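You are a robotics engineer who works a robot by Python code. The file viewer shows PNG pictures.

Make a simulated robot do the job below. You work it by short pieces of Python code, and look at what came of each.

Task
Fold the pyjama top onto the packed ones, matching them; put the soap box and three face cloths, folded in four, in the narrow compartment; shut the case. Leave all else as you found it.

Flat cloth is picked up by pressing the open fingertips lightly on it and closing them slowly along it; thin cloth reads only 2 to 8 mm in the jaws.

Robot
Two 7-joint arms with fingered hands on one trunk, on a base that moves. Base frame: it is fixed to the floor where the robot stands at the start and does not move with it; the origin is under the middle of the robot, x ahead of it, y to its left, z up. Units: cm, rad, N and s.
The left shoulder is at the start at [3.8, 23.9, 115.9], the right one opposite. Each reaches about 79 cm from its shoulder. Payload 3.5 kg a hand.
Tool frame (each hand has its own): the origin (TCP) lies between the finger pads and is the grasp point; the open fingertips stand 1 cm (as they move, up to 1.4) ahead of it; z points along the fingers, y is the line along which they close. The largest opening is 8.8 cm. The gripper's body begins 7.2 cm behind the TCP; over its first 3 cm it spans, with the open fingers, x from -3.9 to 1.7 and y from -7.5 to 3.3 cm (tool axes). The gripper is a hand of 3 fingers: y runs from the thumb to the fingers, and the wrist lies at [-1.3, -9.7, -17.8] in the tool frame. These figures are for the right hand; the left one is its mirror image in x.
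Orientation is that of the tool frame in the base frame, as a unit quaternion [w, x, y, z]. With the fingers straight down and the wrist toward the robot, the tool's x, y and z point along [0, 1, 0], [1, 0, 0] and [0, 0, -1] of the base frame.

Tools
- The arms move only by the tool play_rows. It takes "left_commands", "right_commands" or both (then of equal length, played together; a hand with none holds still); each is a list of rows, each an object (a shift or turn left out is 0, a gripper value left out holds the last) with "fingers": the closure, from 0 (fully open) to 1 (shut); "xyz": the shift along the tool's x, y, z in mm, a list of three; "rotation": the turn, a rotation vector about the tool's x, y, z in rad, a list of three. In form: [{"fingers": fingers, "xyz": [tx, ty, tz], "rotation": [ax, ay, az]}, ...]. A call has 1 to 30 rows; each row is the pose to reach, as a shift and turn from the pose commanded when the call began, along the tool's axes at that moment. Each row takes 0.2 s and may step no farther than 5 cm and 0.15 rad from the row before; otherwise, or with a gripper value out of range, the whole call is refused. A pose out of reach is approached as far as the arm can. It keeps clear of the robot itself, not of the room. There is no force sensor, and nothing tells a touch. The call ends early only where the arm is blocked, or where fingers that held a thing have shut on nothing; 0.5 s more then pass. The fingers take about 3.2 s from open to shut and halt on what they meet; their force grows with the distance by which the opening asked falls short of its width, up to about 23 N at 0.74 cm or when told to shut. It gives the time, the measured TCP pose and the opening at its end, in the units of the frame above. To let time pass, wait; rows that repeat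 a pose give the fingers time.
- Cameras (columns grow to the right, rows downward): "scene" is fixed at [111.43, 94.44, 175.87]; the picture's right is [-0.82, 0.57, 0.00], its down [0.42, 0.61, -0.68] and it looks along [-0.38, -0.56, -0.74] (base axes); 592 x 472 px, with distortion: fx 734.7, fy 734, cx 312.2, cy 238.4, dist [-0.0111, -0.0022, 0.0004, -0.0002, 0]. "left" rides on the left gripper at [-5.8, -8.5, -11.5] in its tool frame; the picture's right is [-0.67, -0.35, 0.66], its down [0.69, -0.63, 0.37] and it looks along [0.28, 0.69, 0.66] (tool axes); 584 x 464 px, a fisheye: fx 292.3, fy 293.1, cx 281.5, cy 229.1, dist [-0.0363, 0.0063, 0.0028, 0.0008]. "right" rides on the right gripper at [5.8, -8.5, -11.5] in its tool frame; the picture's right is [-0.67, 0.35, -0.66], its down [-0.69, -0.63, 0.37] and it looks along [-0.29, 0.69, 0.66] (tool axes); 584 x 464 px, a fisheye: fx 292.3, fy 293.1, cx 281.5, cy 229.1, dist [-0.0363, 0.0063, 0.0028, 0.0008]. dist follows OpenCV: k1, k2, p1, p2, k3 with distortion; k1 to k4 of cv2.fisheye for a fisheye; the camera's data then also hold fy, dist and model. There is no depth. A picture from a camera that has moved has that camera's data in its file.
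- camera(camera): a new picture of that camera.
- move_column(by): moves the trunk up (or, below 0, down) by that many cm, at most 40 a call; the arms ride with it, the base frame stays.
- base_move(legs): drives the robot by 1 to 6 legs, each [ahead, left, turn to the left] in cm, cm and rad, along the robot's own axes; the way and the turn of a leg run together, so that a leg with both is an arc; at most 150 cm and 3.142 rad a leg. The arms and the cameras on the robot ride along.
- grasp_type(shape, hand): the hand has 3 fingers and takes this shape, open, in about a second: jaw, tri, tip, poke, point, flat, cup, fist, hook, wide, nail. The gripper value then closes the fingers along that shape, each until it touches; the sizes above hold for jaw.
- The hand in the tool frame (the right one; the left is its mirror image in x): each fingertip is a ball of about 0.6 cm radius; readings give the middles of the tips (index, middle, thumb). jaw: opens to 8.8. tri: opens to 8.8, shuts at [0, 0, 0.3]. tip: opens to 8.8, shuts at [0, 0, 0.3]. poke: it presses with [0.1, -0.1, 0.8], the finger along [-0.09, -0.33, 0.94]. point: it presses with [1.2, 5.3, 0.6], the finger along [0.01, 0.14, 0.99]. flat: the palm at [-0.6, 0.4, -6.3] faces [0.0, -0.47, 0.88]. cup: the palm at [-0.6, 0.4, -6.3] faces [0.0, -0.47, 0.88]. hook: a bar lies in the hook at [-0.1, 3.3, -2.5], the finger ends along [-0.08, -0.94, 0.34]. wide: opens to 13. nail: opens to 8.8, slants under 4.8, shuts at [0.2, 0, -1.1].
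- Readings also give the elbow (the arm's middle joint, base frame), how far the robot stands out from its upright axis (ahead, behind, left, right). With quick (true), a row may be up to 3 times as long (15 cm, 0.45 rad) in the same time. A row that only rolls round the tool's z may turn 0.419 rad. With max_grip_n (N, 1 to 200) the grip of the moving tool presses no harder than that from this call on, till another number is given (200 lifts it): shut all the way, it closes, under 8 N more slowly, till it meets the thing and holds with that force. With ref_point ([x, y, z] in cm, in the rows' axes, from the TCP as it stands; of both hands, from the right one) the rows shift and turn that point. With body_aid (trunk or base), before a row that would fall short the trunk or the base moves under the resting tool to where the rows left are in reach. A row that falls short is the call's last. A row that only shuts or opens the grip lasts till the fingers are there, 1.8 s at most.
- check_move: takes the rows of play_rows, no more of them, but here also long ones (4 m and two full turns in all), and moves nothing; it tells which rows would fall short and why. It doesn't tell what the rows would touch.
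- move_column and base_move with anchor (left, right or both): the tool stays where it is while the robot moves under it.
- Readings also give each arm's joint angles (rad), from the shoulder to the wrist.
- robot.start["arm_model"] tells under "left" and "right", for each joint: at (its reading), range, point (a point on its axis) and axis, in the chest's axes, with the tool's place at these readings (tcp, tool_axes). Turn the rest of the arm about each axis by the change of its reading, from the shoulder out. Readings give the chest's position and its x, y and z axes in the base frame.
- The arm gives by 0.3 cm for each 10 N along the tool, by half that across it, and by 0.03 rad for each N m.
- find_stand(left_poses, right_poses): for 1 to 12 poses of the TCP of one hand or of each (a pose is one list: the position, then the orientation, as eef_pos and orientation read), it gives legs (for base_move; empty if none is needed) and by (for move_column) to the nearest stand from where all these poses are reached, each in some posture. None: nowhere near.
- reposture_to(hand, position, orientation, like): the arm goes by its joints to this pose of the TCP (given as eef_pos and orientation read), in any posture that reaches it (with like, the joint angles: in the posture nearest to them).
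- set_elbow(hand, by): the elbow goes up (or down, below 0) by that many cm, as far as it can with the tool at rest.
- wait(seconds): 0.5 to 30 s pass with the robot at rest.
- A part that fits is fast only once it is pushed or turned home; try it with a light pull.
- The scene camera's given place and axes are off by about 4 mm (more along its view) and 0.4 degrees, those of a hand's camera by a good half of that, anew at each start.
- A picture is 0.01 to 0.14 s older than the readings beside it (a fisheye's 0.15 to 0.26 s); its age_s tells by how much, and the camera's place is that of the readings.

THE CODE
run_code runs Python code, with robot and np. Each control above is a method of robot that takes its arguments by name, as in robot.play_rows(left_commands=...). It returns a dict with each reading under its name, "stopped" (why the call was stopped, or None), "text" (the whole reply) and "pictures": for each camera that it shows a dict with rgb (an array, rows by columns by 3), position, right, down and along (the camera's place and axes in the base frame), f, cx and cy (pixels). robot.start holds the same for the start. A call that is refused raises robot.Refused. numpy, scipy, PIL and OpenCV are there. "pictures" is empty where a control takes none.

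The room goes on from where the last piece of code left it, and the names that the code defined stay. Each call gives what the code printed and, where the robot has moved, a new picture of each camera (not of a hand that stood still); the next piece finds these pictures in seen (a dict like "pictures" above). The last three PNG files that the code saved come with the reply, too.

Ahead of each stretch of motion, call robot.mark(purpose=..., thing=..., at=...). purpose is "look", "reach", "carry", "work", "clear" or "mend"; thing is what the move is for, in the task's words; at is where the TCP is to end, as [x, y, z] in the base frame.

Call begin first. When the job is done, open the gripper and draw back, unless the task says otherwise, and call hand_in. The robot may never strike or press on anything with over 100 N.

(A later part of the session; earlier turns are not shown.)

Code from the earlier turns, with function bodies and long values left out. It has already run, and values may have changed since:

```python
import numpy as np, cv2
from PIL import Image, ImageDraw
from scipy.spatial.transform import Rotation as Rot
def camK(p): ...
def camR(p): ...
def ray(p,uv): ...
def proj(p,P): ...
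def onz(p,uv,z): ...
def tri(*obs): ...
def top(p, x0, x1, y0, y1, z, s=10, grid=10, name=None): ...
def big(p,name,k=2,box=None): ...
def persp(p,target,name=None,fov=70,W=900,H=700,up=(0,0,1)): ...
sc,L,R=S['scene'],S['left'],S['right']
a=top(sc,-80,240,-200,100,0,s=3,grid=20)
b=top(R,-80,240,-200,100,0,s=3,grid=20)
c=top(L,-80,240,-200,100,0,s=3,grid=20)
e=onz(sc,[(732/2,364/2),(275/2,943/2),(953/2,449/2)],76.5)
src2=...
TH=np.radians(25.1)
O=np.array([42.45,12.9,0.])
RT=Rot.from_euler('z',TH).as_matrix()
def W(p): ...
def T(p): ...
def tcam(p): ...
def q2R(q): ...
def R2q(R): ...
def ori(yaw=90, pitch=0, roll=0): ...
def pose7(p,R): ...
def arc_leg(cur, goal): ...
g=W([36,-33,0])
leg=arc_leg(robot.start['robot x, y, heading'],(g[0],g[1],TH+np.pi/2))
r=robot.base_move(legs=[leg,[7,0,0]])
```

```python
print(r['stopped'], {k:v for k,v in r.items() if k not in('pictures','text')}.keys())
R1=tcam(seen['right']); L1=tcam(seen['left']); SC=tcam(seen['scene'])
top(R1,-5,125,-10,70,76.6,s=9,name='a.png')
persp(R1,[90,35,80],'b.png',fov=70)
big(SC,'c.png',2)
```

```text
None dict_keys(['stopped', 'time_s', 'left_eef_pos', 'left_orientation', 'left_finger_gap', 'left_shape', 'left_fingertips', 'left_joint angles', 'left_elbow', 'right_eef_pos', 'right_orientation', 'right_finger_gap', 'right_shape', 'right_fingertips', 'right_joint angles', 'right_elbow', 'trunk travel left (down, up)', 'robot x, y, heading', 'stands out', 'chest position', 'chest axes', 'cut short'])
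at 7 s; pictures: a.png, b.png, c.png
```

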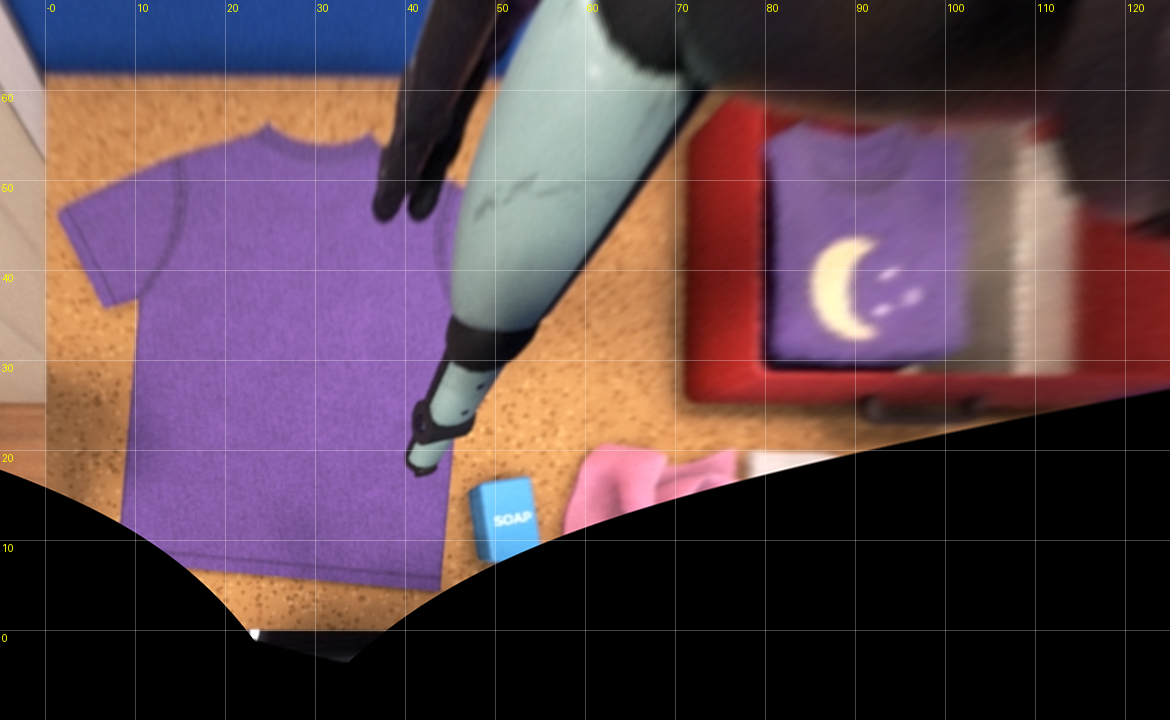

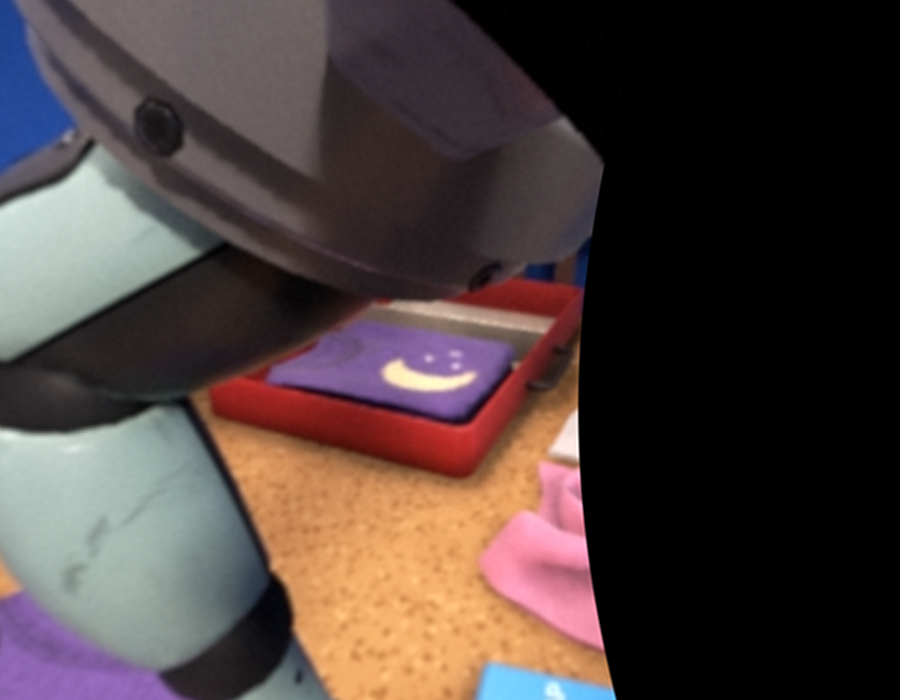

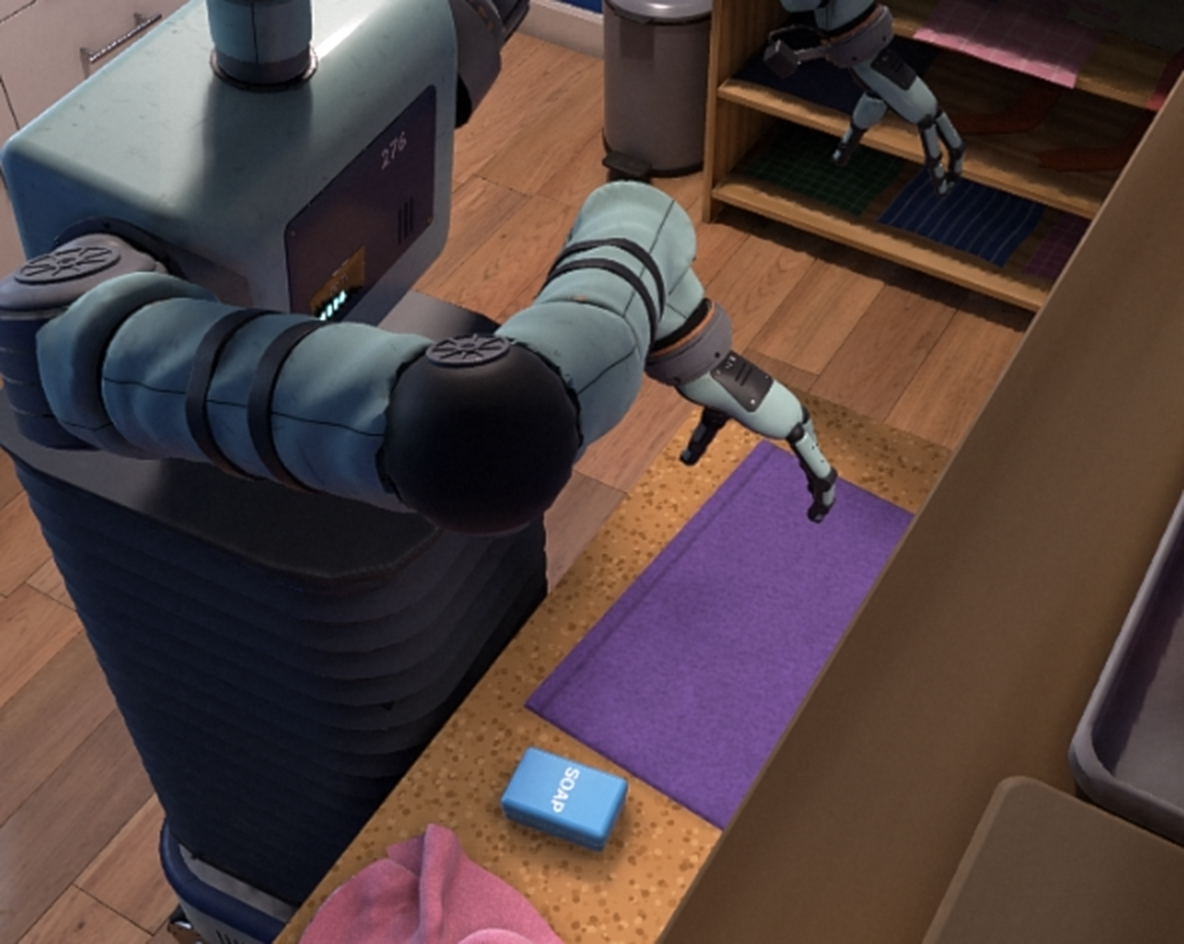

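```python
import time
src3=r'''
from scipy.spatial.transform import Slerp
from scipy.interpolate import PchipInterpolator
ST={}; CMD={}; FING={'left':0.,'right':0.}; PICS={}
def meas(h,r=None):
    r=r or ST
    return T(r[h+'_eef_pos']), RT.T@q2R(r[h+'_orientation'])
def upd(r,sync=('left','right')):
    for k,v in r.items():
        if k not in ('pictures',): ST[k]=v
    for h in sync: CMD[h]=meas(h)
    for k,p in r.get('pictures',{}).items(): PICS[k]=tcam(p)
def rpy(R):
    # inverse of ori()
    R0=np.array([[0,1,0],[1,0,0],[0,0,-1.]])
    a=Rot.from_matrix(R0.T@R).as_euler('ZYX',degrees=True)
    return np.array([-a[0],-a[2],a[1]]).round(1)
def status():
    b=ST['robot x, y, heading']
    print('t',ST['time_s'],'base',T([b[0],b[1],0])[:2].round(1),round(np.degrees(b[2]-TH),1),'trunk',ST['trunk travel left (down, up)'],'stopped',ST['stopped'])
    for h in ('left','right'):
        p,R=meas(h); print(' ',h,p.round(2),rpy(R),'gap',ST[h+'_finger_gap'],'elb',T(ST[h+'_elbow']).round(0),'q',np.round(ST[h+'_joint angles'],2).tolist())
def rows_for(h,poses,base=None):
    p0,R0=base or CMD[h]; out=[]
    for ps in poses:
        p,R=ps[0],ps[1]
        d={'xyz':[float(x) for x in R0.T@(np.array(p,float)-p0)*10],'rotation':[float(x) for x in Rot.from_matrix(R0.T@R).as_rotvec()]}
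        if len(ps)>2 and ps[2] is not None: d['fingers']=float(np.clip(ps[2],0,1))
        out.append(d)
    return out
def dense(h,way,start=None,f0=None,N=400):
    p0,R0=start or CMD[h]
    P=[np.array(p0,float)]+[np.array(w[0],float) for w in way]; Rs=[R0]; F=[FING[h] if f0 is None else f0]
    for w in way:
        Rs.append(Rs[-1] if len(w)<2 or w[1] is None else w[1]); F.append(F[-1] if len(w)<3 or w[2] is None else w[2])
    return np.array(P),Rs,np.array(F)
def plan(ways,v=3.5,w=0.11,n=None,ease=True,starts=None,df=0.12):
    # ways: {hand:[(pos,R,f),...]} with equally many way points; smooth spline through them, played together
    D={h:dense(h,ws,start=(starts or {}).get(h)) for h,ws in ways.items()}
    K=len(next(iter(ways.values())))
    seg=np.zeros(K)
    for h,(P,Rs,F) in D.items():
        assert len(P)==K+1
        for i in range(K):
            seg[i]=max(seg[i],np.linalg.norm(P[i+1]-P[i])/v,Rot.from_matrix(Rs[i].T@Rs[i+1]).magnitude()/w,abs(F[i+1]-F[i])/df,0.3)
    tk=np.r_[0,np.cumsum(seg)]
    n0=n or int(np.ceil(tk[-1]+(1.5 if ease else 0)))
    for nn in range(n0,n0+60):
        s=np.arange(1,nn+1)/nn
        if ease and nn>=4:
            vel=np.minimum(1,np.minimum((np.arange(nn)+1)/2.5,(nn-np.arange(nn))/2.5)); s=np.cumsum(vel)/vel.sum()
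        ts=np.minimum(s*tk[-1],tk[-1]); out={}; ok=True
        for h,(P,Rs,F) in D.items():
            pp=PchipInterpolator(tk,P)(ts); rr=Slerp(tk,Rot.from_matrix(np.array(Rs)))(ts).as_matrix(); ff=np.interp(ts,tk,F)
            out[h]=[(pp[i],rr[i],ff[i]) for i in range(nn)]
            pa=np.r_[[P[0]],pp]; ra=[Rs[0]]+list(rr)
            if np.linalg.norm(np.diff(pa,axis=0),axis=1).max()>4.8 or max(Rot.from_matrix(ra[i].T@ra[i+1]).magnitude() for i in range(nn))>0.145: ok=False
        if ok: return out
def thin(tr,m=30):
    n=len(next(iter(tr.values())))
    idx=list(range(n)) if n<=m else list(np.unique(np.linspace(0,n-1,m).round().astype(int)))
    return {h:[t[i] for i in idx] for h,t in tr.items()}
def check(tr,pr=True):
    tr=thin(tr)
    r=robot.check_move(**{h+'_commands':rows_for(h,t) for h,t in tr.items()})
    if pr: print('check:',r['text'].replace('\n',' | '))
    return r
def play(tr,contact=(),pr=True,**kw):
    n=len(next(iter(tr.values()))); k=int(np.ceil(n/30)); m=int(np.ceil(n/k))
    for a in range(0,n,m):
        part={h:t[a:a+m] for h,t in tr.items()}
        r=robot.play_rows(**{h+'_commands':rows_for(h,t) for h,t in part.items()},**kw)
        extra={k_:v for k_,v in r.items() if k_ not in BASEKEYS}
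        upd(r,sync=())
        bad=bool(r['stopped'])
        for h,t in part.items():
            if len(t[-1])>2 and t[-1][2] is not None: FING[h]=float(t[-1][2])
            p,R=meas(h); e=np.linalg.norm(p-t[-1][0])
            if e>1.5: bad=True; print('OFF',h,(p-t[-1][0]).round(2))
            CMD[h]=(np.array(t[-1][0],float),t[-1][1]) if (h in contact and e<1.5) else (p,R)
        if extra: print('extra',extra)
        if bad:
            print('ENDED EARLY',r['stopped']); status(); return False
    if pr: status()
    return True
BASEKEYS=set(robot.start.keys())
def mark(purpose,thing,p): robot.mark(purpose=purpose,thing=thing,at=[round(float(x),1) for x in W(p)])
def cam(h):
    r=robot.camera(camera=h); PICS[h]=tcam(r['pictures'][h]); return PICS[h]
def handcam(h,p,R):
    m=np.array([1,1,1.]) if h=='right' else np.array([-1,1,1.])
    q=dict(robot.start['pictures'][h]); p0=np.array(robot.start[h+'_eef_pos']); R0=q2R(robot.start[h+'_orientation'])
    q['position']=np.array(p)+R@(R0.T@(q['position']-p0))
    for k in ('right','down','along'): q[k]=R@(R0.T@q[k])
    return q
def preview(h,p,R,polys,name):
    q=handcam(h,p,R); I=Image.fromarray(q['rgb']//2); d=ImageDraw.Draw(I)
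    for poly in polys:
        poly=np.array(poly,float); pts=np.concatenate([np.linspace(poly[i],poly[(i+1)%len(poly)],12) for i in range(len(poly))])
        for u,v in proj(q,pts): d.ellipse([u-1.5,v-1.5,u+1.5,v+1.5],fill=(255,255,0))
    if name: I.save(name)
    return I
def rect(u0,u1,v0,v1,z): return [[u0,v0,z],[u1,v0,z],[u1,v1,z],[u0,v1,z]]
def cat(ims,name):
    Wd=sum(i.width for i in ims); H=max(i.height for i in ims); I=Image.new('RGB',(Wd,H)); x=0
    for i in ims: I.paste(i,(x,0)); x+=i.width
    I.save(name)
'''
open('lib3.py','w').write(src3); exec(src3)
upd(r); status()
polys=[rect(71,112,25,52,83),rect(58,118,1,20,77),rect(71,112,52,56,110)]
cat([preview('right',[100,18,106],ori(65,5,0),polys,None),preview('right',[92,12,108],ori(45,5,0),polys,None)],'a.png')
preview('left',[8,22,106],ori(100,0,0),[rect(2,58,5,56,77)],'b.png')
tr=plan({'right':[([100,18,106],ori(65,5,0))],'left':[([8,22,106],ori(100,0,0))]}); check(tr)
```

```text
t 6.7 base [ 35.5 -23.6] 94.7 trunk [-23.5, 21.9] stopped None
  left [-11.62   9.08  95.01] [94.4 -0.3 -0.2] gap 8.77 elb [-17. -29. 114.] q [-0.59, 1.4, 0.62, 2.2, 1.52, -1.13, 0.76]
  right [31.83 16.72 98.56] [94.4 -0.1 -0.1] gap 8.77 elb [ 60.  14. 127.] q [1.96, 0.63, -1.61, 2.16, -2.57, 1.73, -1.64]
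check: right hand would fall short: row 7, 8, 9, 10, 11, 12, 13, 14, 22 (row 7: joint 3, 4 at its end (1 is at the shoulder); short by 2.3 cm and 0.017 rad; another posture of the arm reaches the last pose; with body_aid the robot looks for a place from which the rows are in reach) | left fingertips at the last pose, as now bent (base frame): [[38.1, 40.4, 106.0], [36.9, 39.7, 105.9], [43.4, 32.0, 106.1]] | right fingertips at the last pose, as now bent (base frame): [[125.0, 76.5, 106.3], [126.4, 76.6, 106.3], [125.5, 66.6, 105.6]]
at 7 s; pictures: scene, a.png, b.png
```

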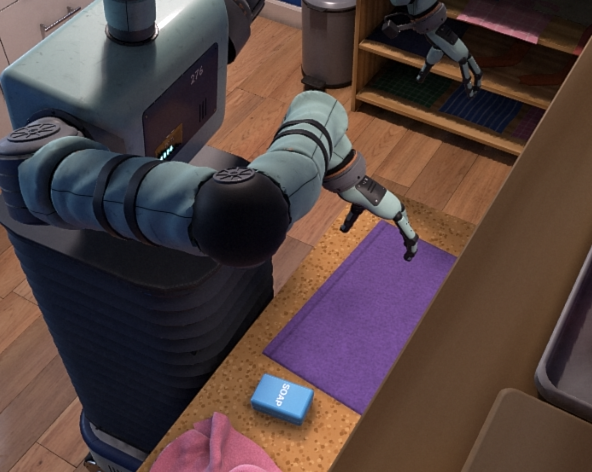

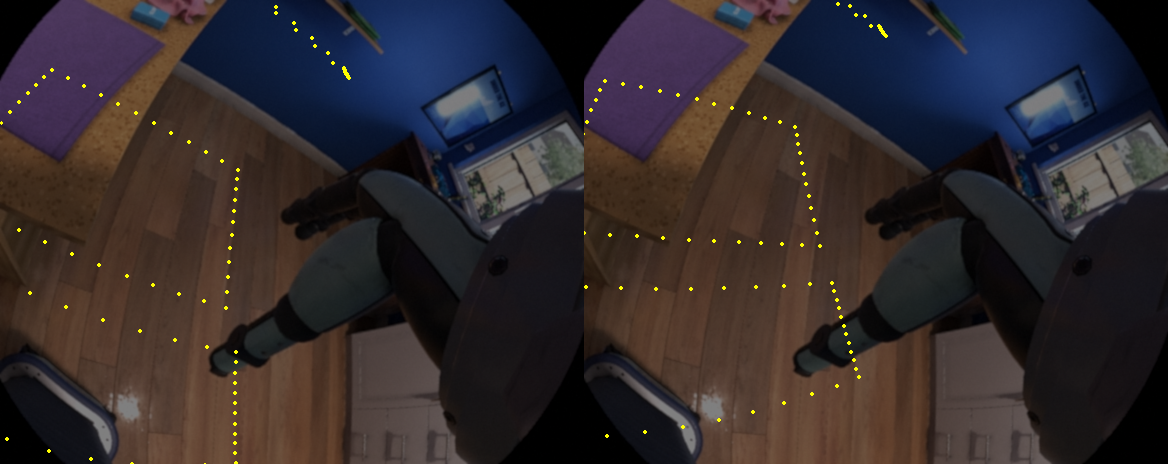

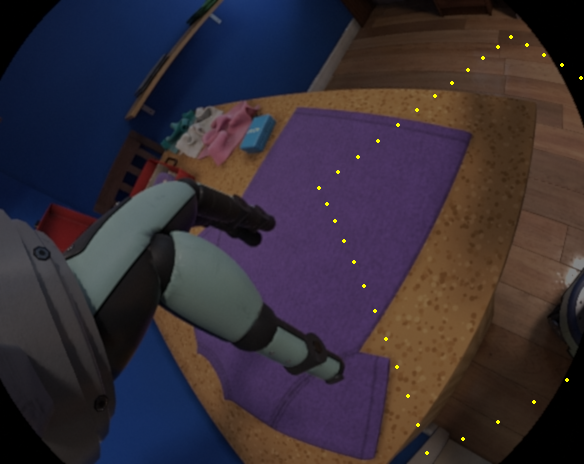

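```python
src4=r'''
from scipy.optimize import least_squares
AM=robot.start['arm_model']
def chest():
    return T(ST['chest position']), RT.T@np.array(ST['chest axes']).T
def fk(h,q,ch=None):
    m=AM[h]; R=np.eye(3); t=np.zeros(3); pts=[]
    for i in range(7):
        a=np.array(m['axis'][i]); p=np.array(m['point'][i]); pts.append(R@p+t)
        Ri=Rot.from_rotvec(a/np.linalg.norm(a)*(q[i]-m['at'][i])).as_matrix()
        t=t+R@(p-Ri@p); R=R@Ri
    cp,cR=ch or chest()
    return cp+cR@(R@np.array(m['tcp'])+t), cR@R@np.array(m['tool_axes']).T, np.array(pts)@cR.T+cp
def ik(h,p,R,q0=None,ch=None,mg=0.05):
    lim=np.array(AM[h]['range']); q0=np.clip(np.array(ST[h+'_joint angles'] if q0 is None else q0),lim[:,0]+mg+1e-3,lim[:,1]-mg-1e-3); ch=ch or chest()
    def f(q):
        a,b,_=fk(h,q,ch); return np.r_[a-p,20*Rot.from_matrix(R.T@b).as_rotvec(),0.15*(q-q0)]
    s=least_squares(f,q0,bounds=(lim[:,0]+mg,lim[:,1]-mg),max_nfev=60)
    return s.x,float(np.linalg.norm(s.fun[:6]))
'''
open('lib4.py','w').write(src4); exec(src4)
for h in ('left','right'):
    a,b,c=fk(h,ST[h+'_joint angles']); print(a.round(1),rpy(b),c.round(0).tolist())
for mid,end,yaw,pt in (([62,24,99],[96,20,104],65,5),([62,26,98],[94,20,102],70,5),([62,26,98],[96,22,102],60,10)):
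    tr=plan({'right':[(mid,ori(85,5,0)),(end,ori(yaw,pt,0))],'left':[([0,18,100],ori(98,0,0)),([6,24,102],ori(100,0,0))]}); check(tr)
```

```text
[-11.5   8.9  95.3] [94.5 -0.   0.1] [[18.0, -20.0, 115.0], [12.0, -22.0, 116.0], [3.0, -25.0, 115.0], [-17.0, -29.0, 114.0], [-18.0, -19.0, 113.0], [-12.0, -1.0, 113.0], [-12.0, 2.0, 109.0]]
[32.1 16.5 98.8] [94.5 -0.  -0. ] [[53.0, -17.0, 115.0], [59.0, -15.0, 118.0], [60.0, -6.0, 121.0], [60.0, 14.0, 127.0], [51.0, 14.0, 124.0], [34.0, 7.0, 117.0], [34.0, 10.0, 112.0]]
check: every row is in reach | left fingertips at the last pose, as now bent (base frame): [[35.5, 41.4, 102.0], [34.3, 40.6, 101.9], [40.8, 33.0, 102.1]] | right fingertips at the last pose, as now bent (base frame): [[120.5, 76.6, 104.3], [121.9, 76.7, 104.3], [121.1, 66.7, 103.6]]
check: every row is in reach | left fingertips at the last pose, as now bent (base frame): [[35.5, 41.4, 102.0], [34.3, 40.6, 101.9], [40.8, 33.0, 102.1]] | right fingertips at the last pose, as now bent (base frame): [[118.3, 75.7, 102.4], [119.7, 75.9, 102.3], [119.7, 65.9, 101.6]]
check: every row is in reach | left fingertips at the last pose, as now bent (base frame): [[35.5, 41.4, 102.0], [34.3, 40.6, 101.9], [40.8, 33.0, 102.1]] | right fingertips at the last pose, as now bent (base frame): [[120.1, 78.4, 102.8], [121.5, 78.4, 102.7], [119.8, 68.6, 101.2]]
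at 7 s; pictures: scene
```

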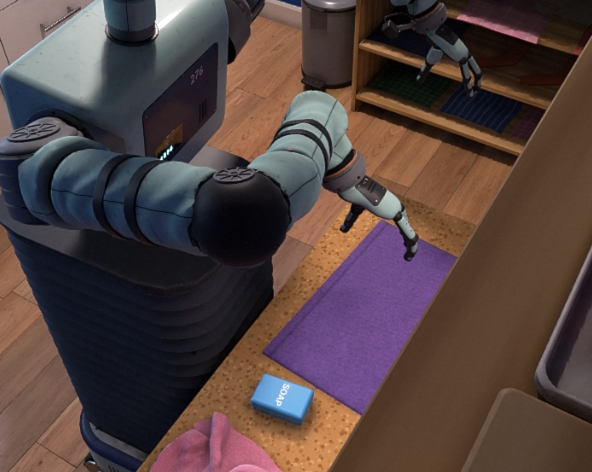

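```python
tr=plan({'right':[([62,24,99],ori(85,5,0)),([96,20,104],ori(65,5,0))],'left':[([0,18,100],ori(98,0,0)),([6,24,102],ori(100,0,0))]},v=4.2)
mark('look','packed pyjama tops and case',[96,20,104])
play(tr)
R2=cam('right'); L2=cam('left')
top(R2,55,125,-5,65,76.6,s=13,name='a.png'); top(L2,-5,75,-5,65,76.6,s=12,name='b.png'); big(R2,'c.png')
```

```text
extra {"left joints allow a turn about the tool's z of": [1.222, -0.524], "right joints allow a turn about the tool's z of": [3.142, 0.0]}
t 11.5 base [ 35.5 -23.6] 94.7 trunk [-23.5, 21.9] stopped None
  left [  6.12  23.8  102.2 ] [100.1  -0.    0.3] gap 8.77 elb [ -8.  -7. 133.] q [-0.74, 2.47, 0.79, 2.0, 1.56, -0.89, 1.6]
  right [ 96.13  19.92 104.12] [65.   4.8  0.3] gap 8.77 elb [ 88. -19. 125.] q [1.71, 2.22, -1.8, 1.78, -1.9, 0.86, -2.82]
at 11 s; pictures: scene, right, left, a.png, b.png, c.png
```

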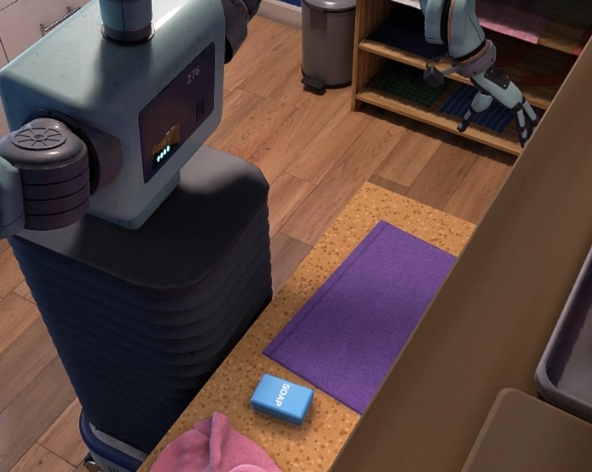

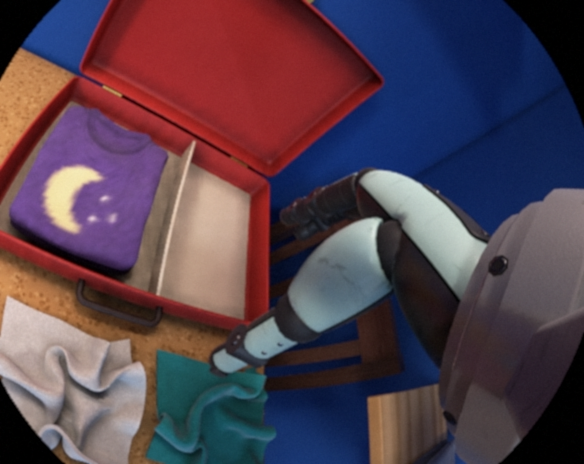

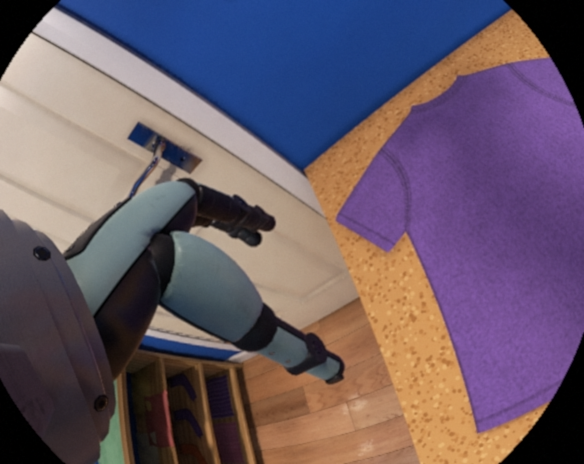

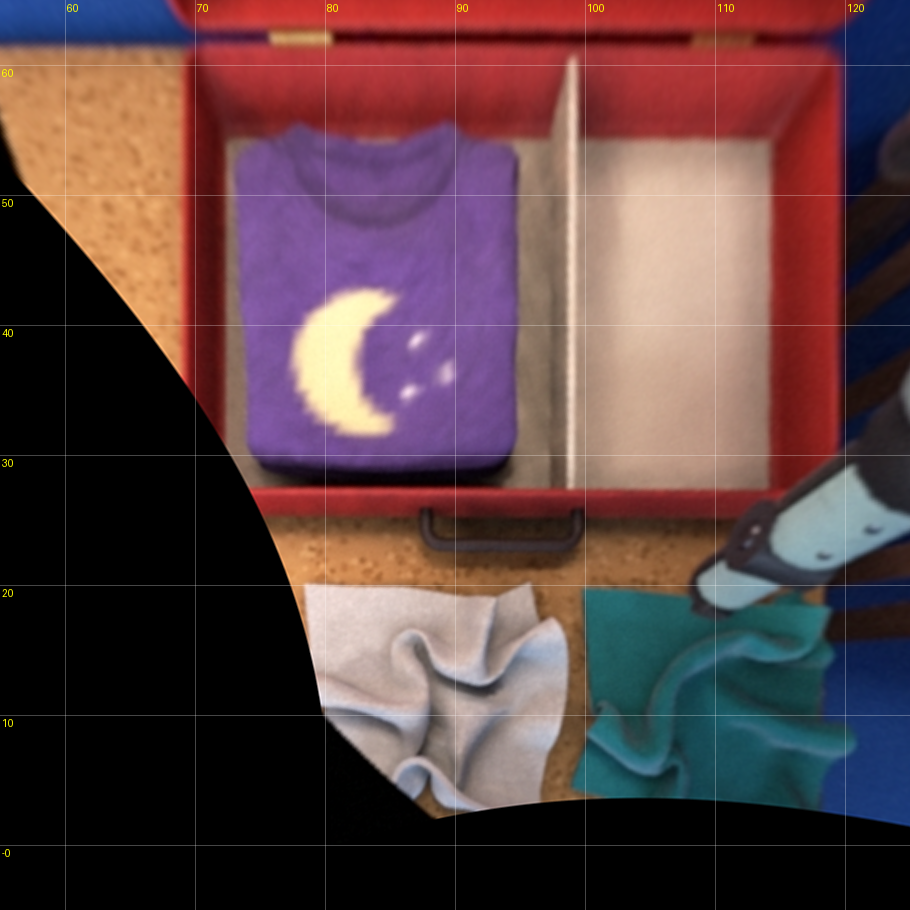

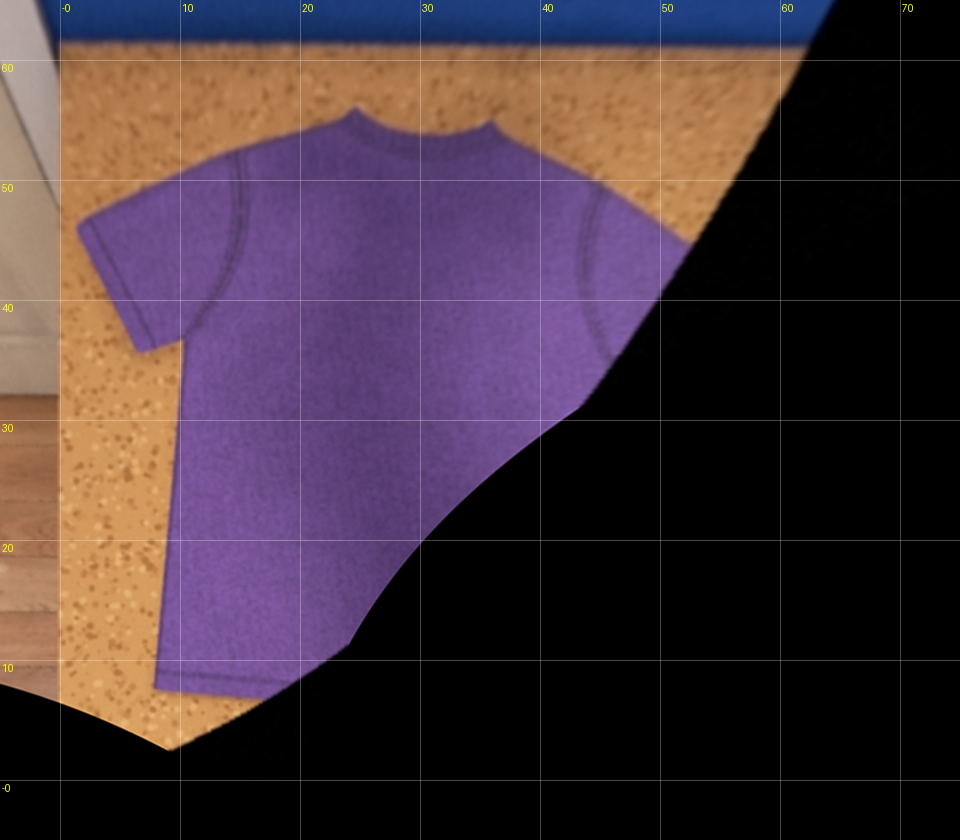

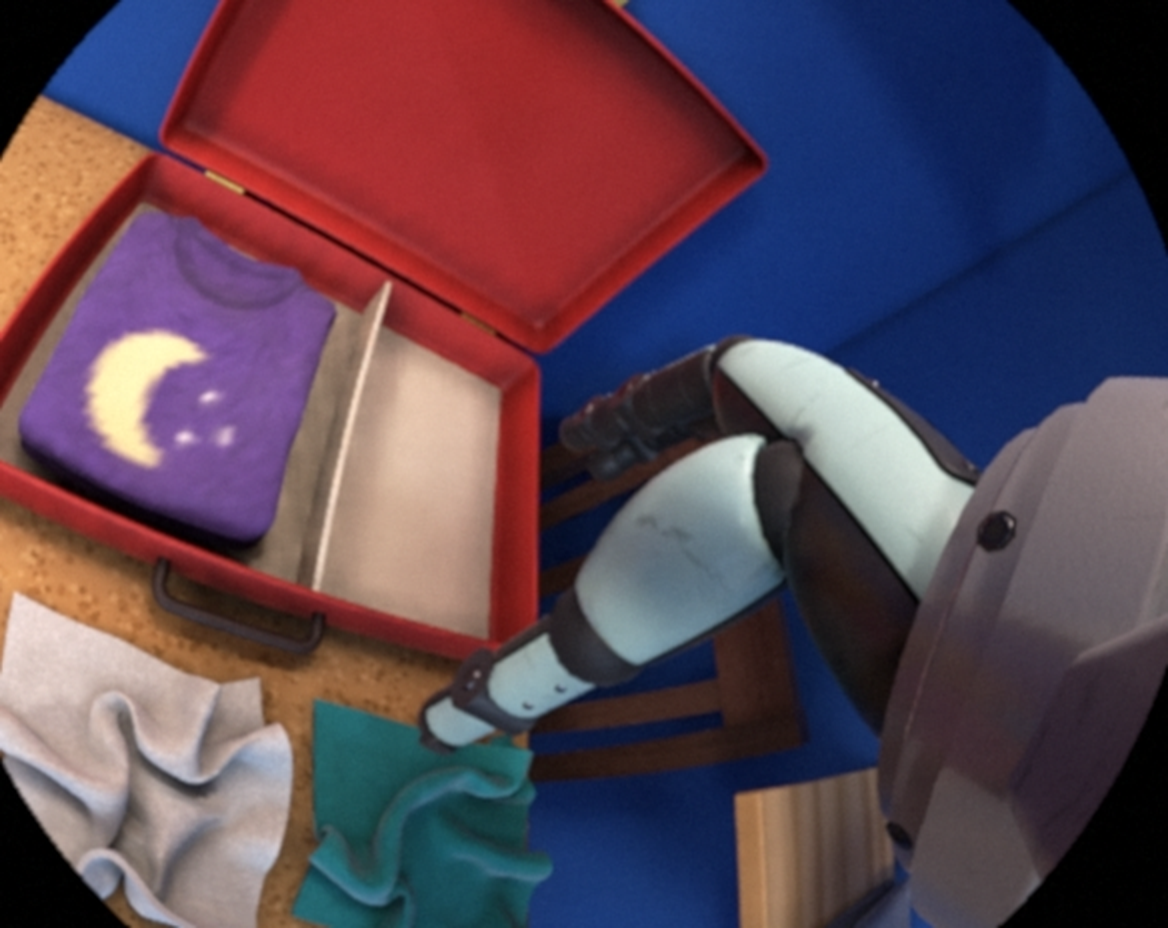

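```python
def tt(*obs,z=76.6): return tri(*[(p,proj(p,[a[0],a[1],z])[0]) for p,a in obs])
for a,b in (((93.7,39.6),(87.1,38.9)),((93,35.6),(86.4,34.9)),((96.4,37),(89.4,36.3))): print('star',tt((R1,a),(R2,b)))
L0=tcam(L)
print('lid corner',tri((R2,(768/2,163/2)),(L0,(103/2,408/2))))
print('rim right front',tri((R2,(529/2,649/2)),(L0,(296/2,320/2))))
print(R2['position'],R1['position'],L0['position'])
zs=80.6
cat([top(R2,66,122,20,62,z,s=10,grid=5) for z in (80.6,83)],'a.png')
cat([top(R1,66,122,20,62,z,s=10,grid=5) for z in (80.6,83)],'b.png')
persp(R2,[94,55,98],'c.png',fov=90)
```

```text
star (array([87.1 , 36.56, 79.95]), [0.11, 0.11])
star (array([86.46, 32.94, 79.94]), [0.09, 0.09])
star (array([89.19, 34.09, 80.12]), [0.12, 0.12])
lid corner (array([114.94,  58.19, 111.52]), [0.13, 0.13])
rim right front (array([114.29,  25.8 ,  82.01]), [0.38, 0.38])
[ 86.87947656  13.73255816 114.86      ] [ 26.6433872    7.74970443 110.05      ] [ -2.16218542  29.96701944 106.46      ]
at 11 s; pictures: a.png, b.png, c.png
```

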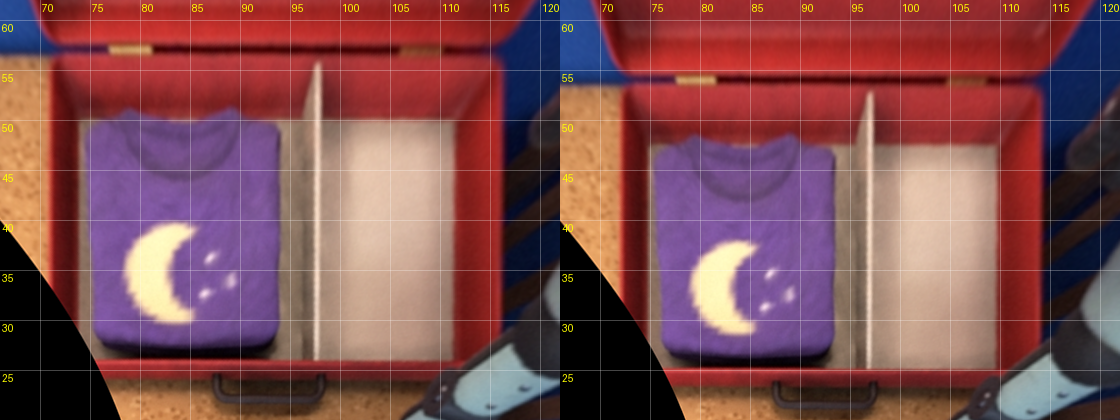

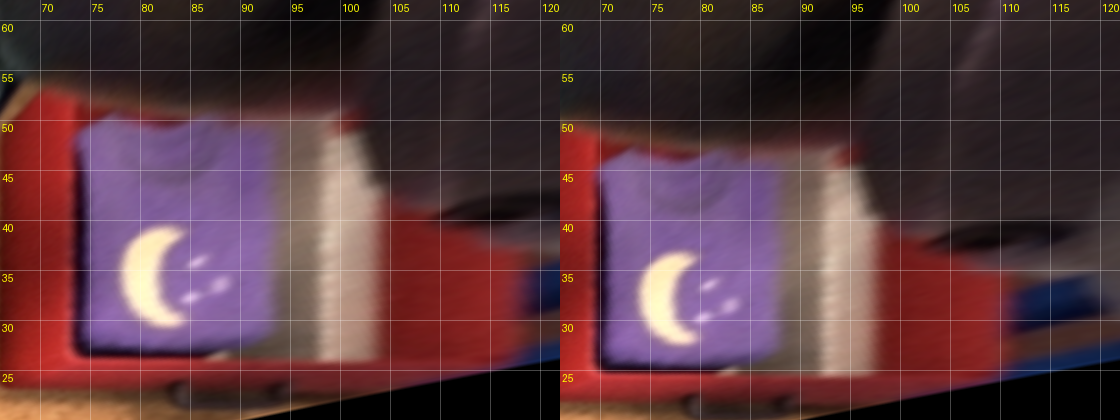

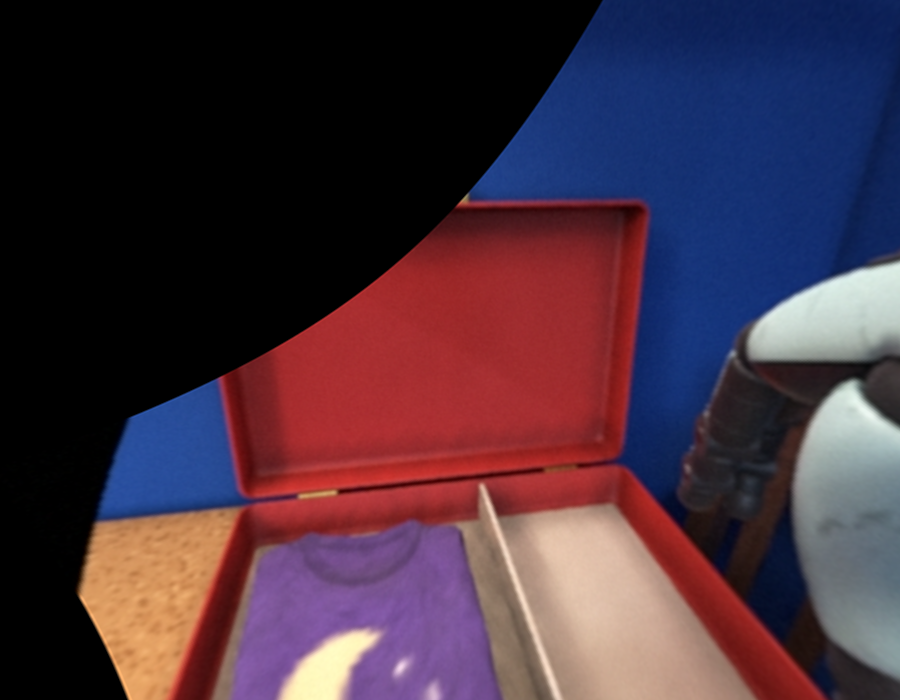

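```python
SC=cam('scene'); big(SC,'a.png',3,(0,100,330,472))
b=ST['robot x, y, heading']; bp=T([b[0],b[1],0]); hd=b[2]-TH
def body(P):
    d=np.array(P)-bp; return d@Rot.from_euler('z',hd).as_matrix()
for z in (84,86,88,90):
    print(z, body(onz(SC,[(269,186),(259,166),(238,154),(195,280),(172,291),(145,290),(15,240)],z)).round(1)[:,:2].tolist())
persp(L1,[10,20,30],'b.png',fov=80)
persp(tcam(R),[20,10,40],'c.png',fov=80)
```

```text
84 [[13.7, 17.3], [9.5, 21.3], [4.2, 22.6], [13.3, -7.3], [11.2, -10.9], [7.2, -12.6], [-18.9, -13.1]]
86 [[14.8, 15.5], [10.6, 19.4], [5.5, 20.6], [14.4, -8.6], [12.3, -12.1], [8.4, -13.7], [-17.1, -14.3]]
88 [[15.8, 13.7], [11.8, 17.5], [6.8, 18.7], [15.5, -9.9], [13.4, -13.3], [9.6, -14.9], [-15.3, -15.5]]
90 [[16.9, 11.8], [13.0, 15.6], [8.1, 16.7], [16.5, -11.2], [14.6, -14.5], [10.8, -16.1], [-13.6, -16.6]]
at 11 s; pictures: a.png, b.png, c.png
```

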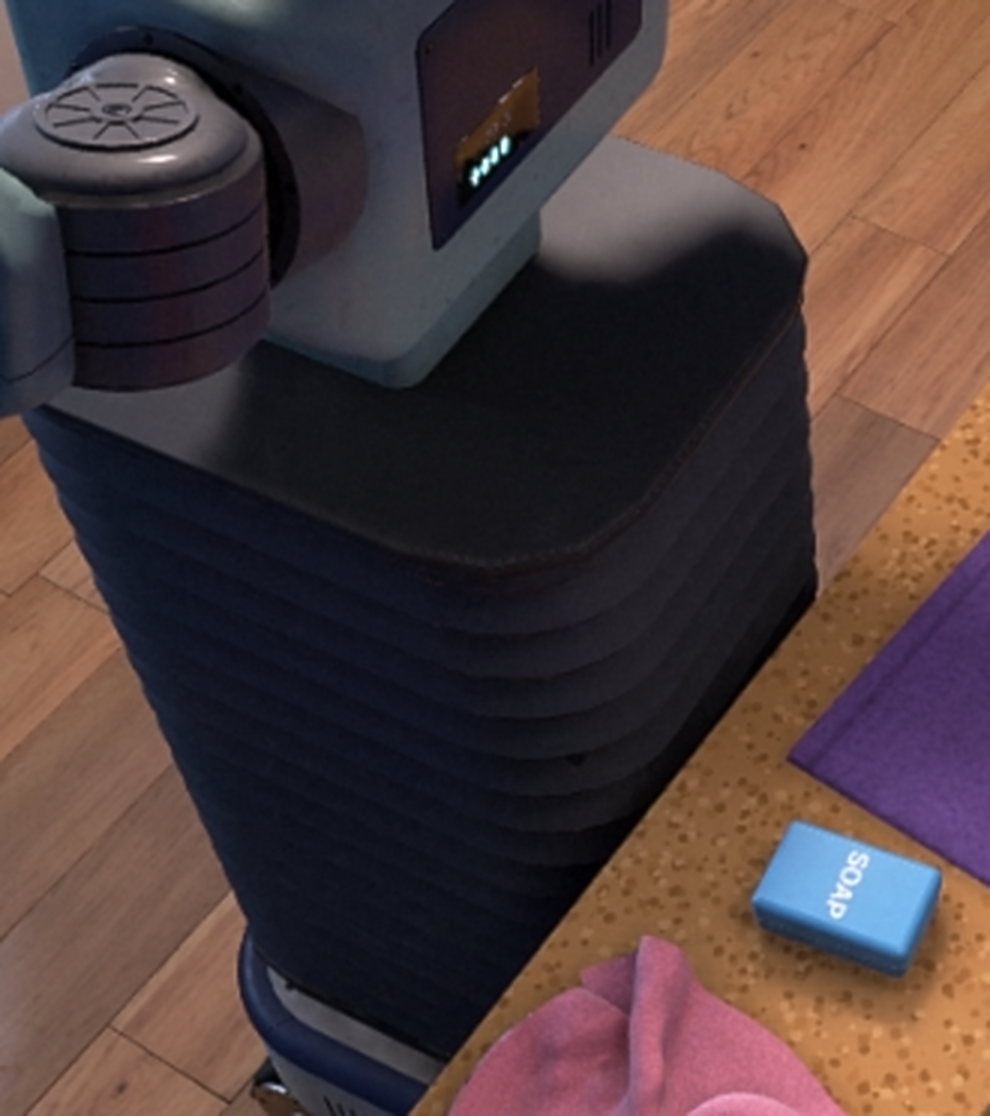

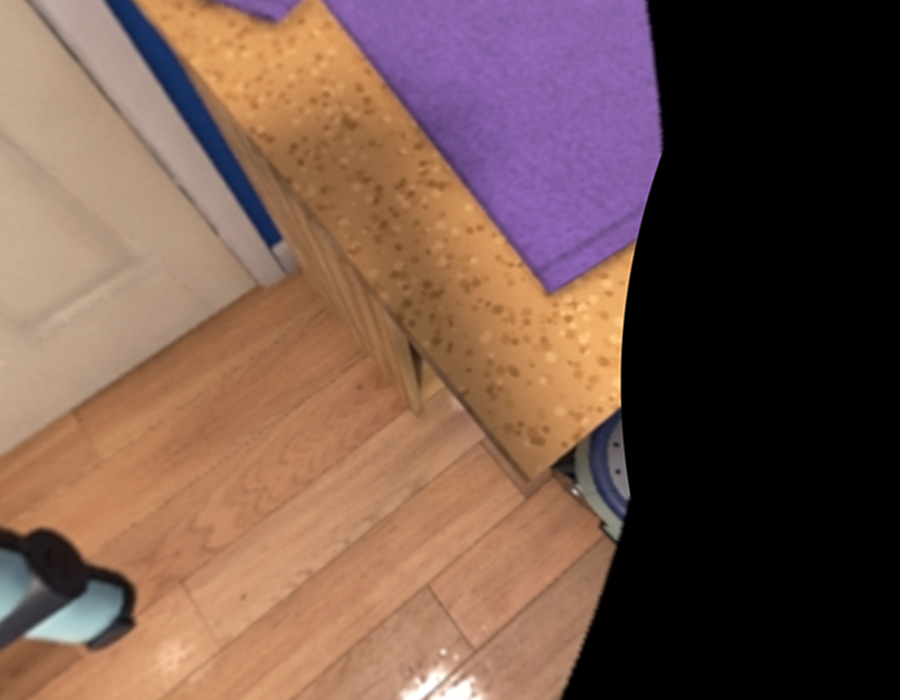

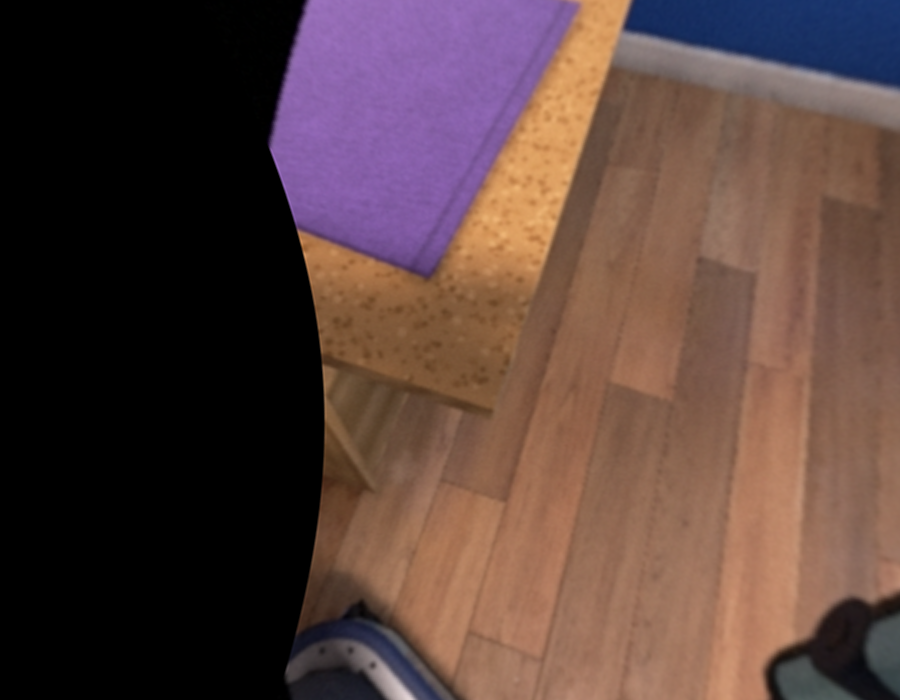

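```python
src5=r'''
def basepose():
    b=ST['robot x, y, heading']; p=T([b[0],b[1],0]); return p[0],p[1],np.degrees(b[2]-TH)
def chest_at(u,v,hd,dz=0):
    u0,v0,h0=basepose(); cp,cR=chest(); Rz=Rot.from_euler('z',hd-h0,degrees=True).as_matrix()
    return Rz@(cp-[u0,v0,0])+[u,v,dz], Rz@cR
def ikc(h,p,R,q0,ch,wl=1.0):
    lim=np.array(AM[h]['range']); mid=lim.mean(1); hr=(lim[:,1]-lim[:,0])/2
    q0=np.clip(q0,lim[:,0]+0.03,lim[:,1]-0.03)
    def f(q):
        a,b,_=fk(h,q,ch); return np.r_[5*(a-p),100*Rot.from_matrix(R.T@b).as_rotvec(),0.5*(q-q0),wl*((q-mid)/hr)**4]
    s=least_squares(f,q0,bounds=(lim[:,0]+0.02,lim[:,1]-0.02),max_nfev=40)
    return s.x,float(np.linalg.norm(s.fun[:6])/5)
def margin(h,q):
    lim=np.array(AM[h]['range']); return float(np.min(np.minimum(q-lim[:,0],lim[:,1]-q)))
def families(h,poses,ch,n=10,seed=0,pr=True):
    rng=np.random.default_rng(seed); lim=np.array(AM[h]['range']); res=[]
    for k in range(n):
        q=np.array(ST[h+'_joint angles']) if k==0 else rng.uniform(lim[:,0]*0.8,lim[:,1]*0.8)
        for _ in range(3): q,e=ikc(h,np.array(poses[0][0],float),poses[0][1],q,ch,wl=2)
        if e>0.5 or any(np.abs(q-r_[0][0]).max()<0.5 for r_ in res): continue
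        Q=[q];E=[e]
        for a,b in zip(poses[:-1],poses[1:]):
            sl=Slerp([0,1],Rot.from_matrix([a[1],b[1]]))
            for s in (0.34,0.67,1):
                q,e=ikc(h,np.array(a[0])*(1-s)+np.array(b[0])*s,sl(s).as_matrix(),q,ch); E.append(e)
            Q.append(q)
        res.append((Q,max(E)))
    if pr:
        for Q,e in res:
            print(h,'err %.2f'%e,'margin %.2f'%min(margin(h,q) for q in Q))
            for q in Q: print('    ',q.round(2).tolist(),'elb',fk(h,q,ch)[2][3].round(0).tolist())
    return res
def rotax(ax,deg): 
    ax=np.array(ax,float); return Rot.from_rotvec(ax/np.linalg.norm(ax)*np.radians(deg)).as_matrix()
'''
open('lib5.py','w').write(src5); exec(src5)
H0=np.array([26.0,6.1,0]); ET=np.array([0.0872,0.9962,0]); ES=np.array([0.9962,-0.0872,0])
def sh(s,t,z): return H0+s*ES+t*ET+[0,0,z]
t0=time.time()
ch=chest_at(27,-25.5,52,-14)
Lp=[(sh(-24.8,37.5,77.5),ori(-5)),(sh(-10,37.5,89),ori(-5,-10)),(sh(6,37.5,79),ori(-5,-30))]
Rp=[(sh(-15.8,2,77.5),ori(195)),(sh(-10,2,83),ori(175,10)),(sh(-3,2,79),ori(155,30))]
families('left',Lp,ch); families('right',Rp,ch); print(time.time()-t0)
```

```text
left err 0.00 margin 0.53
     [0.6, 1.15, 0.29, 0.67, 2.2, -2.23, -0.82] elb [-1.0, 19.0, 93.0]
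     [0.87, 1.26, -0.18, 1.12, 2.34, -2.14, -0.27] elb [2.0, 22.0, 99.0]
     [1.21, 0.86, -0.69, 0.92, 1.91, -1.97, -0.15] elb [16.0, 23.0, 97.0]
left err 0.01 margin 0.43
     [1.32, 0.91, 2.08, 0.69, 1.16, 2.43, -0.08] elb [11.0, 24.0, 99.0]
     [1.86, 0.52, 2.01, 1.15, 0.88, 2.25, 0.13] elb [26.0, 21.0, 109.0]
     [1.61, 0.1, 1.72, 0.93, 1.24, 1.96, 0.8] elb [34.0, 15.0, 99.0]
left err 0.01 margin 0.43
     [1.32, 0.91, 2.07, 0.69, -0.11, -2.43, -1.35] elb [11.0, 24.0, 99.0]
     [1.85, 0.51, 1.99, 1.15, -0.62, -2.27, -1.39] elb [26.0, 21.0, 109.0]
     [1.62, 0.1, 1.74, 0.93, -0.64, -1.94, -1.07] elb [34.0, 15.0, 100.0]
left err 0.00 margin 0.64
     [0.74, 1.46, -0.82, 0.68, -1.3, 1.75, 0.87] elb [-3.0, 19.0, 100.0]
     [1.17, 1.52, -0.95, 1.14, -1.58, 1.7, 1.53] elb [-0.0, 21.0, 106.0]
     [1.47, 1.0, -1.39, 0.93, -1.82, 1.59, 1.89] elb [16.0, 24.0, 103.0]
left err 3.04 margin 0.02
     [1.36, 1.48, -2.17, 0.68, -2.61, -1.62, -1.52] elb [0.0, 21.0, 105.0]
     [2.03, 1.34, -2.55, 0.93, -2.84, -1.52, -1.11] elb [7.0, 21.0, 114.0]
     [1.71, 0.68, -2.55, 0.42, -2.84, -1.6, -0.74] elb [25.0, 22.0, 104.0]
2.0994925498962402
at 11 s; pictures: none, as the robot has not moved
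```

```python
def wrist(h,p,R): return np.array(p)+R@np.array([-1.3 if h=='right' else 1.3,-9.7,-17.8])
def shoulder(h,u,v,hd,dz=0):
    a=np.radians(hd); y=23.9 if h=='left' else -23.9
    return np.array([u+3.8*np.cos(a)-y*np.sin(a), v+3.8*np.sin(a)+y*np.cos(a),115.9+dz])
def dists(P,u,v,hd,dz): return {h:[round(float(np.linalg.norm(wrist(h,*x[:2])-shoulder(h,u,v,hd,dz))),1) for x in ps] for h,ps in P.items()}
def best(P,v=-25.5,dzs=(-18,),us=range(0,115,2),hs=range(40,141,5),top_=4):
    out=[]
    for dz in dzs:
        for u in us:
            for hd in hs:
                d=dists(P,u,v,hd,dz); al=sum(d.values(),[]); out.append((max(max(al),82-min(al)),u,hd,dz,d))
    out.sort(key=lambda x:x[0]); 
    for o in out[:top_]: print(o)
for h in ('left','right'):
    print(h,[ (q4,round(float(np.linalg.norm(fk(h,[1,1,0,q4,0,1,0])[2][5]-shoulder(h,*basepose()))),1)) for q4 in (0.04,0.3,0.6,1,2,2.3,2.5)])
best({'left':Lp,'right':Rp})
Rp2=[(sh(24.8,37.5,77.5),ori(175)),(sh(10,37.5,89),ori(175,-10)),(sh(-6,37.5,79),ori(175,-30))]
Lp2=[(sh(15.8,2,77.5),ori(-25)),(sh(10,2,83),ori(-5,10)),(sh(3,2,79),ori(15,30))]
best({'left':Lp2,'right':Rp2})
```

```text
left [(0.04, 59.9), (0.3, 60.2), (0.6, 59.4), (1, 56.2), (2, 39.0), (2.3, 31.7), (2.5, 26.5)]
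right [(0.04, 60.9), (0.3, 61.2), (0.6, 60.2), (1, 56.9), (2, 39.1), (2.3, 31.7), (2.5, 26.4)]
(57.4, 22, 45, -18, {'left': [55.2, 53.4, 57.4], 'right': [57.4, 50.5, 42.8]})
(57.6, 18, 40, -18, {'left': [53.6, 52.5, 57.6], 'right': [57.2, 51.1, 44.5]})
(57.8, 20, 40, -18, {'left': [54.0, 52.3, 56.6], 'right': [57.8, 51.4, 44.4]})
(58.1, 26, 50, -18, {'left': [57.1, 54.5, 57.5], 'right': [58.1, 50.4, 41.7]})
(56.2, 36, 140, -18, {'left': [55.8, 51.3, 47.1], 'right': [49.0, 49.2, 56.2]})
(56.3, 32, 135, -18, {'left': [56.0, 50.6, 45.1], 'right': [50.8, 50.3, 56.3]})
(56.4, 34, 140, -18, {'left': [56.4, 51.6, 46.9], 'right': [49.7, 49.2, 55.3]})
(56.6, 28, 130, -18, {'left': [56.6, 50.3, 43.6], 'right': [52.9, 51.6, 56.6]})
at 11 s; pictures: none, as the robot has not moved
```

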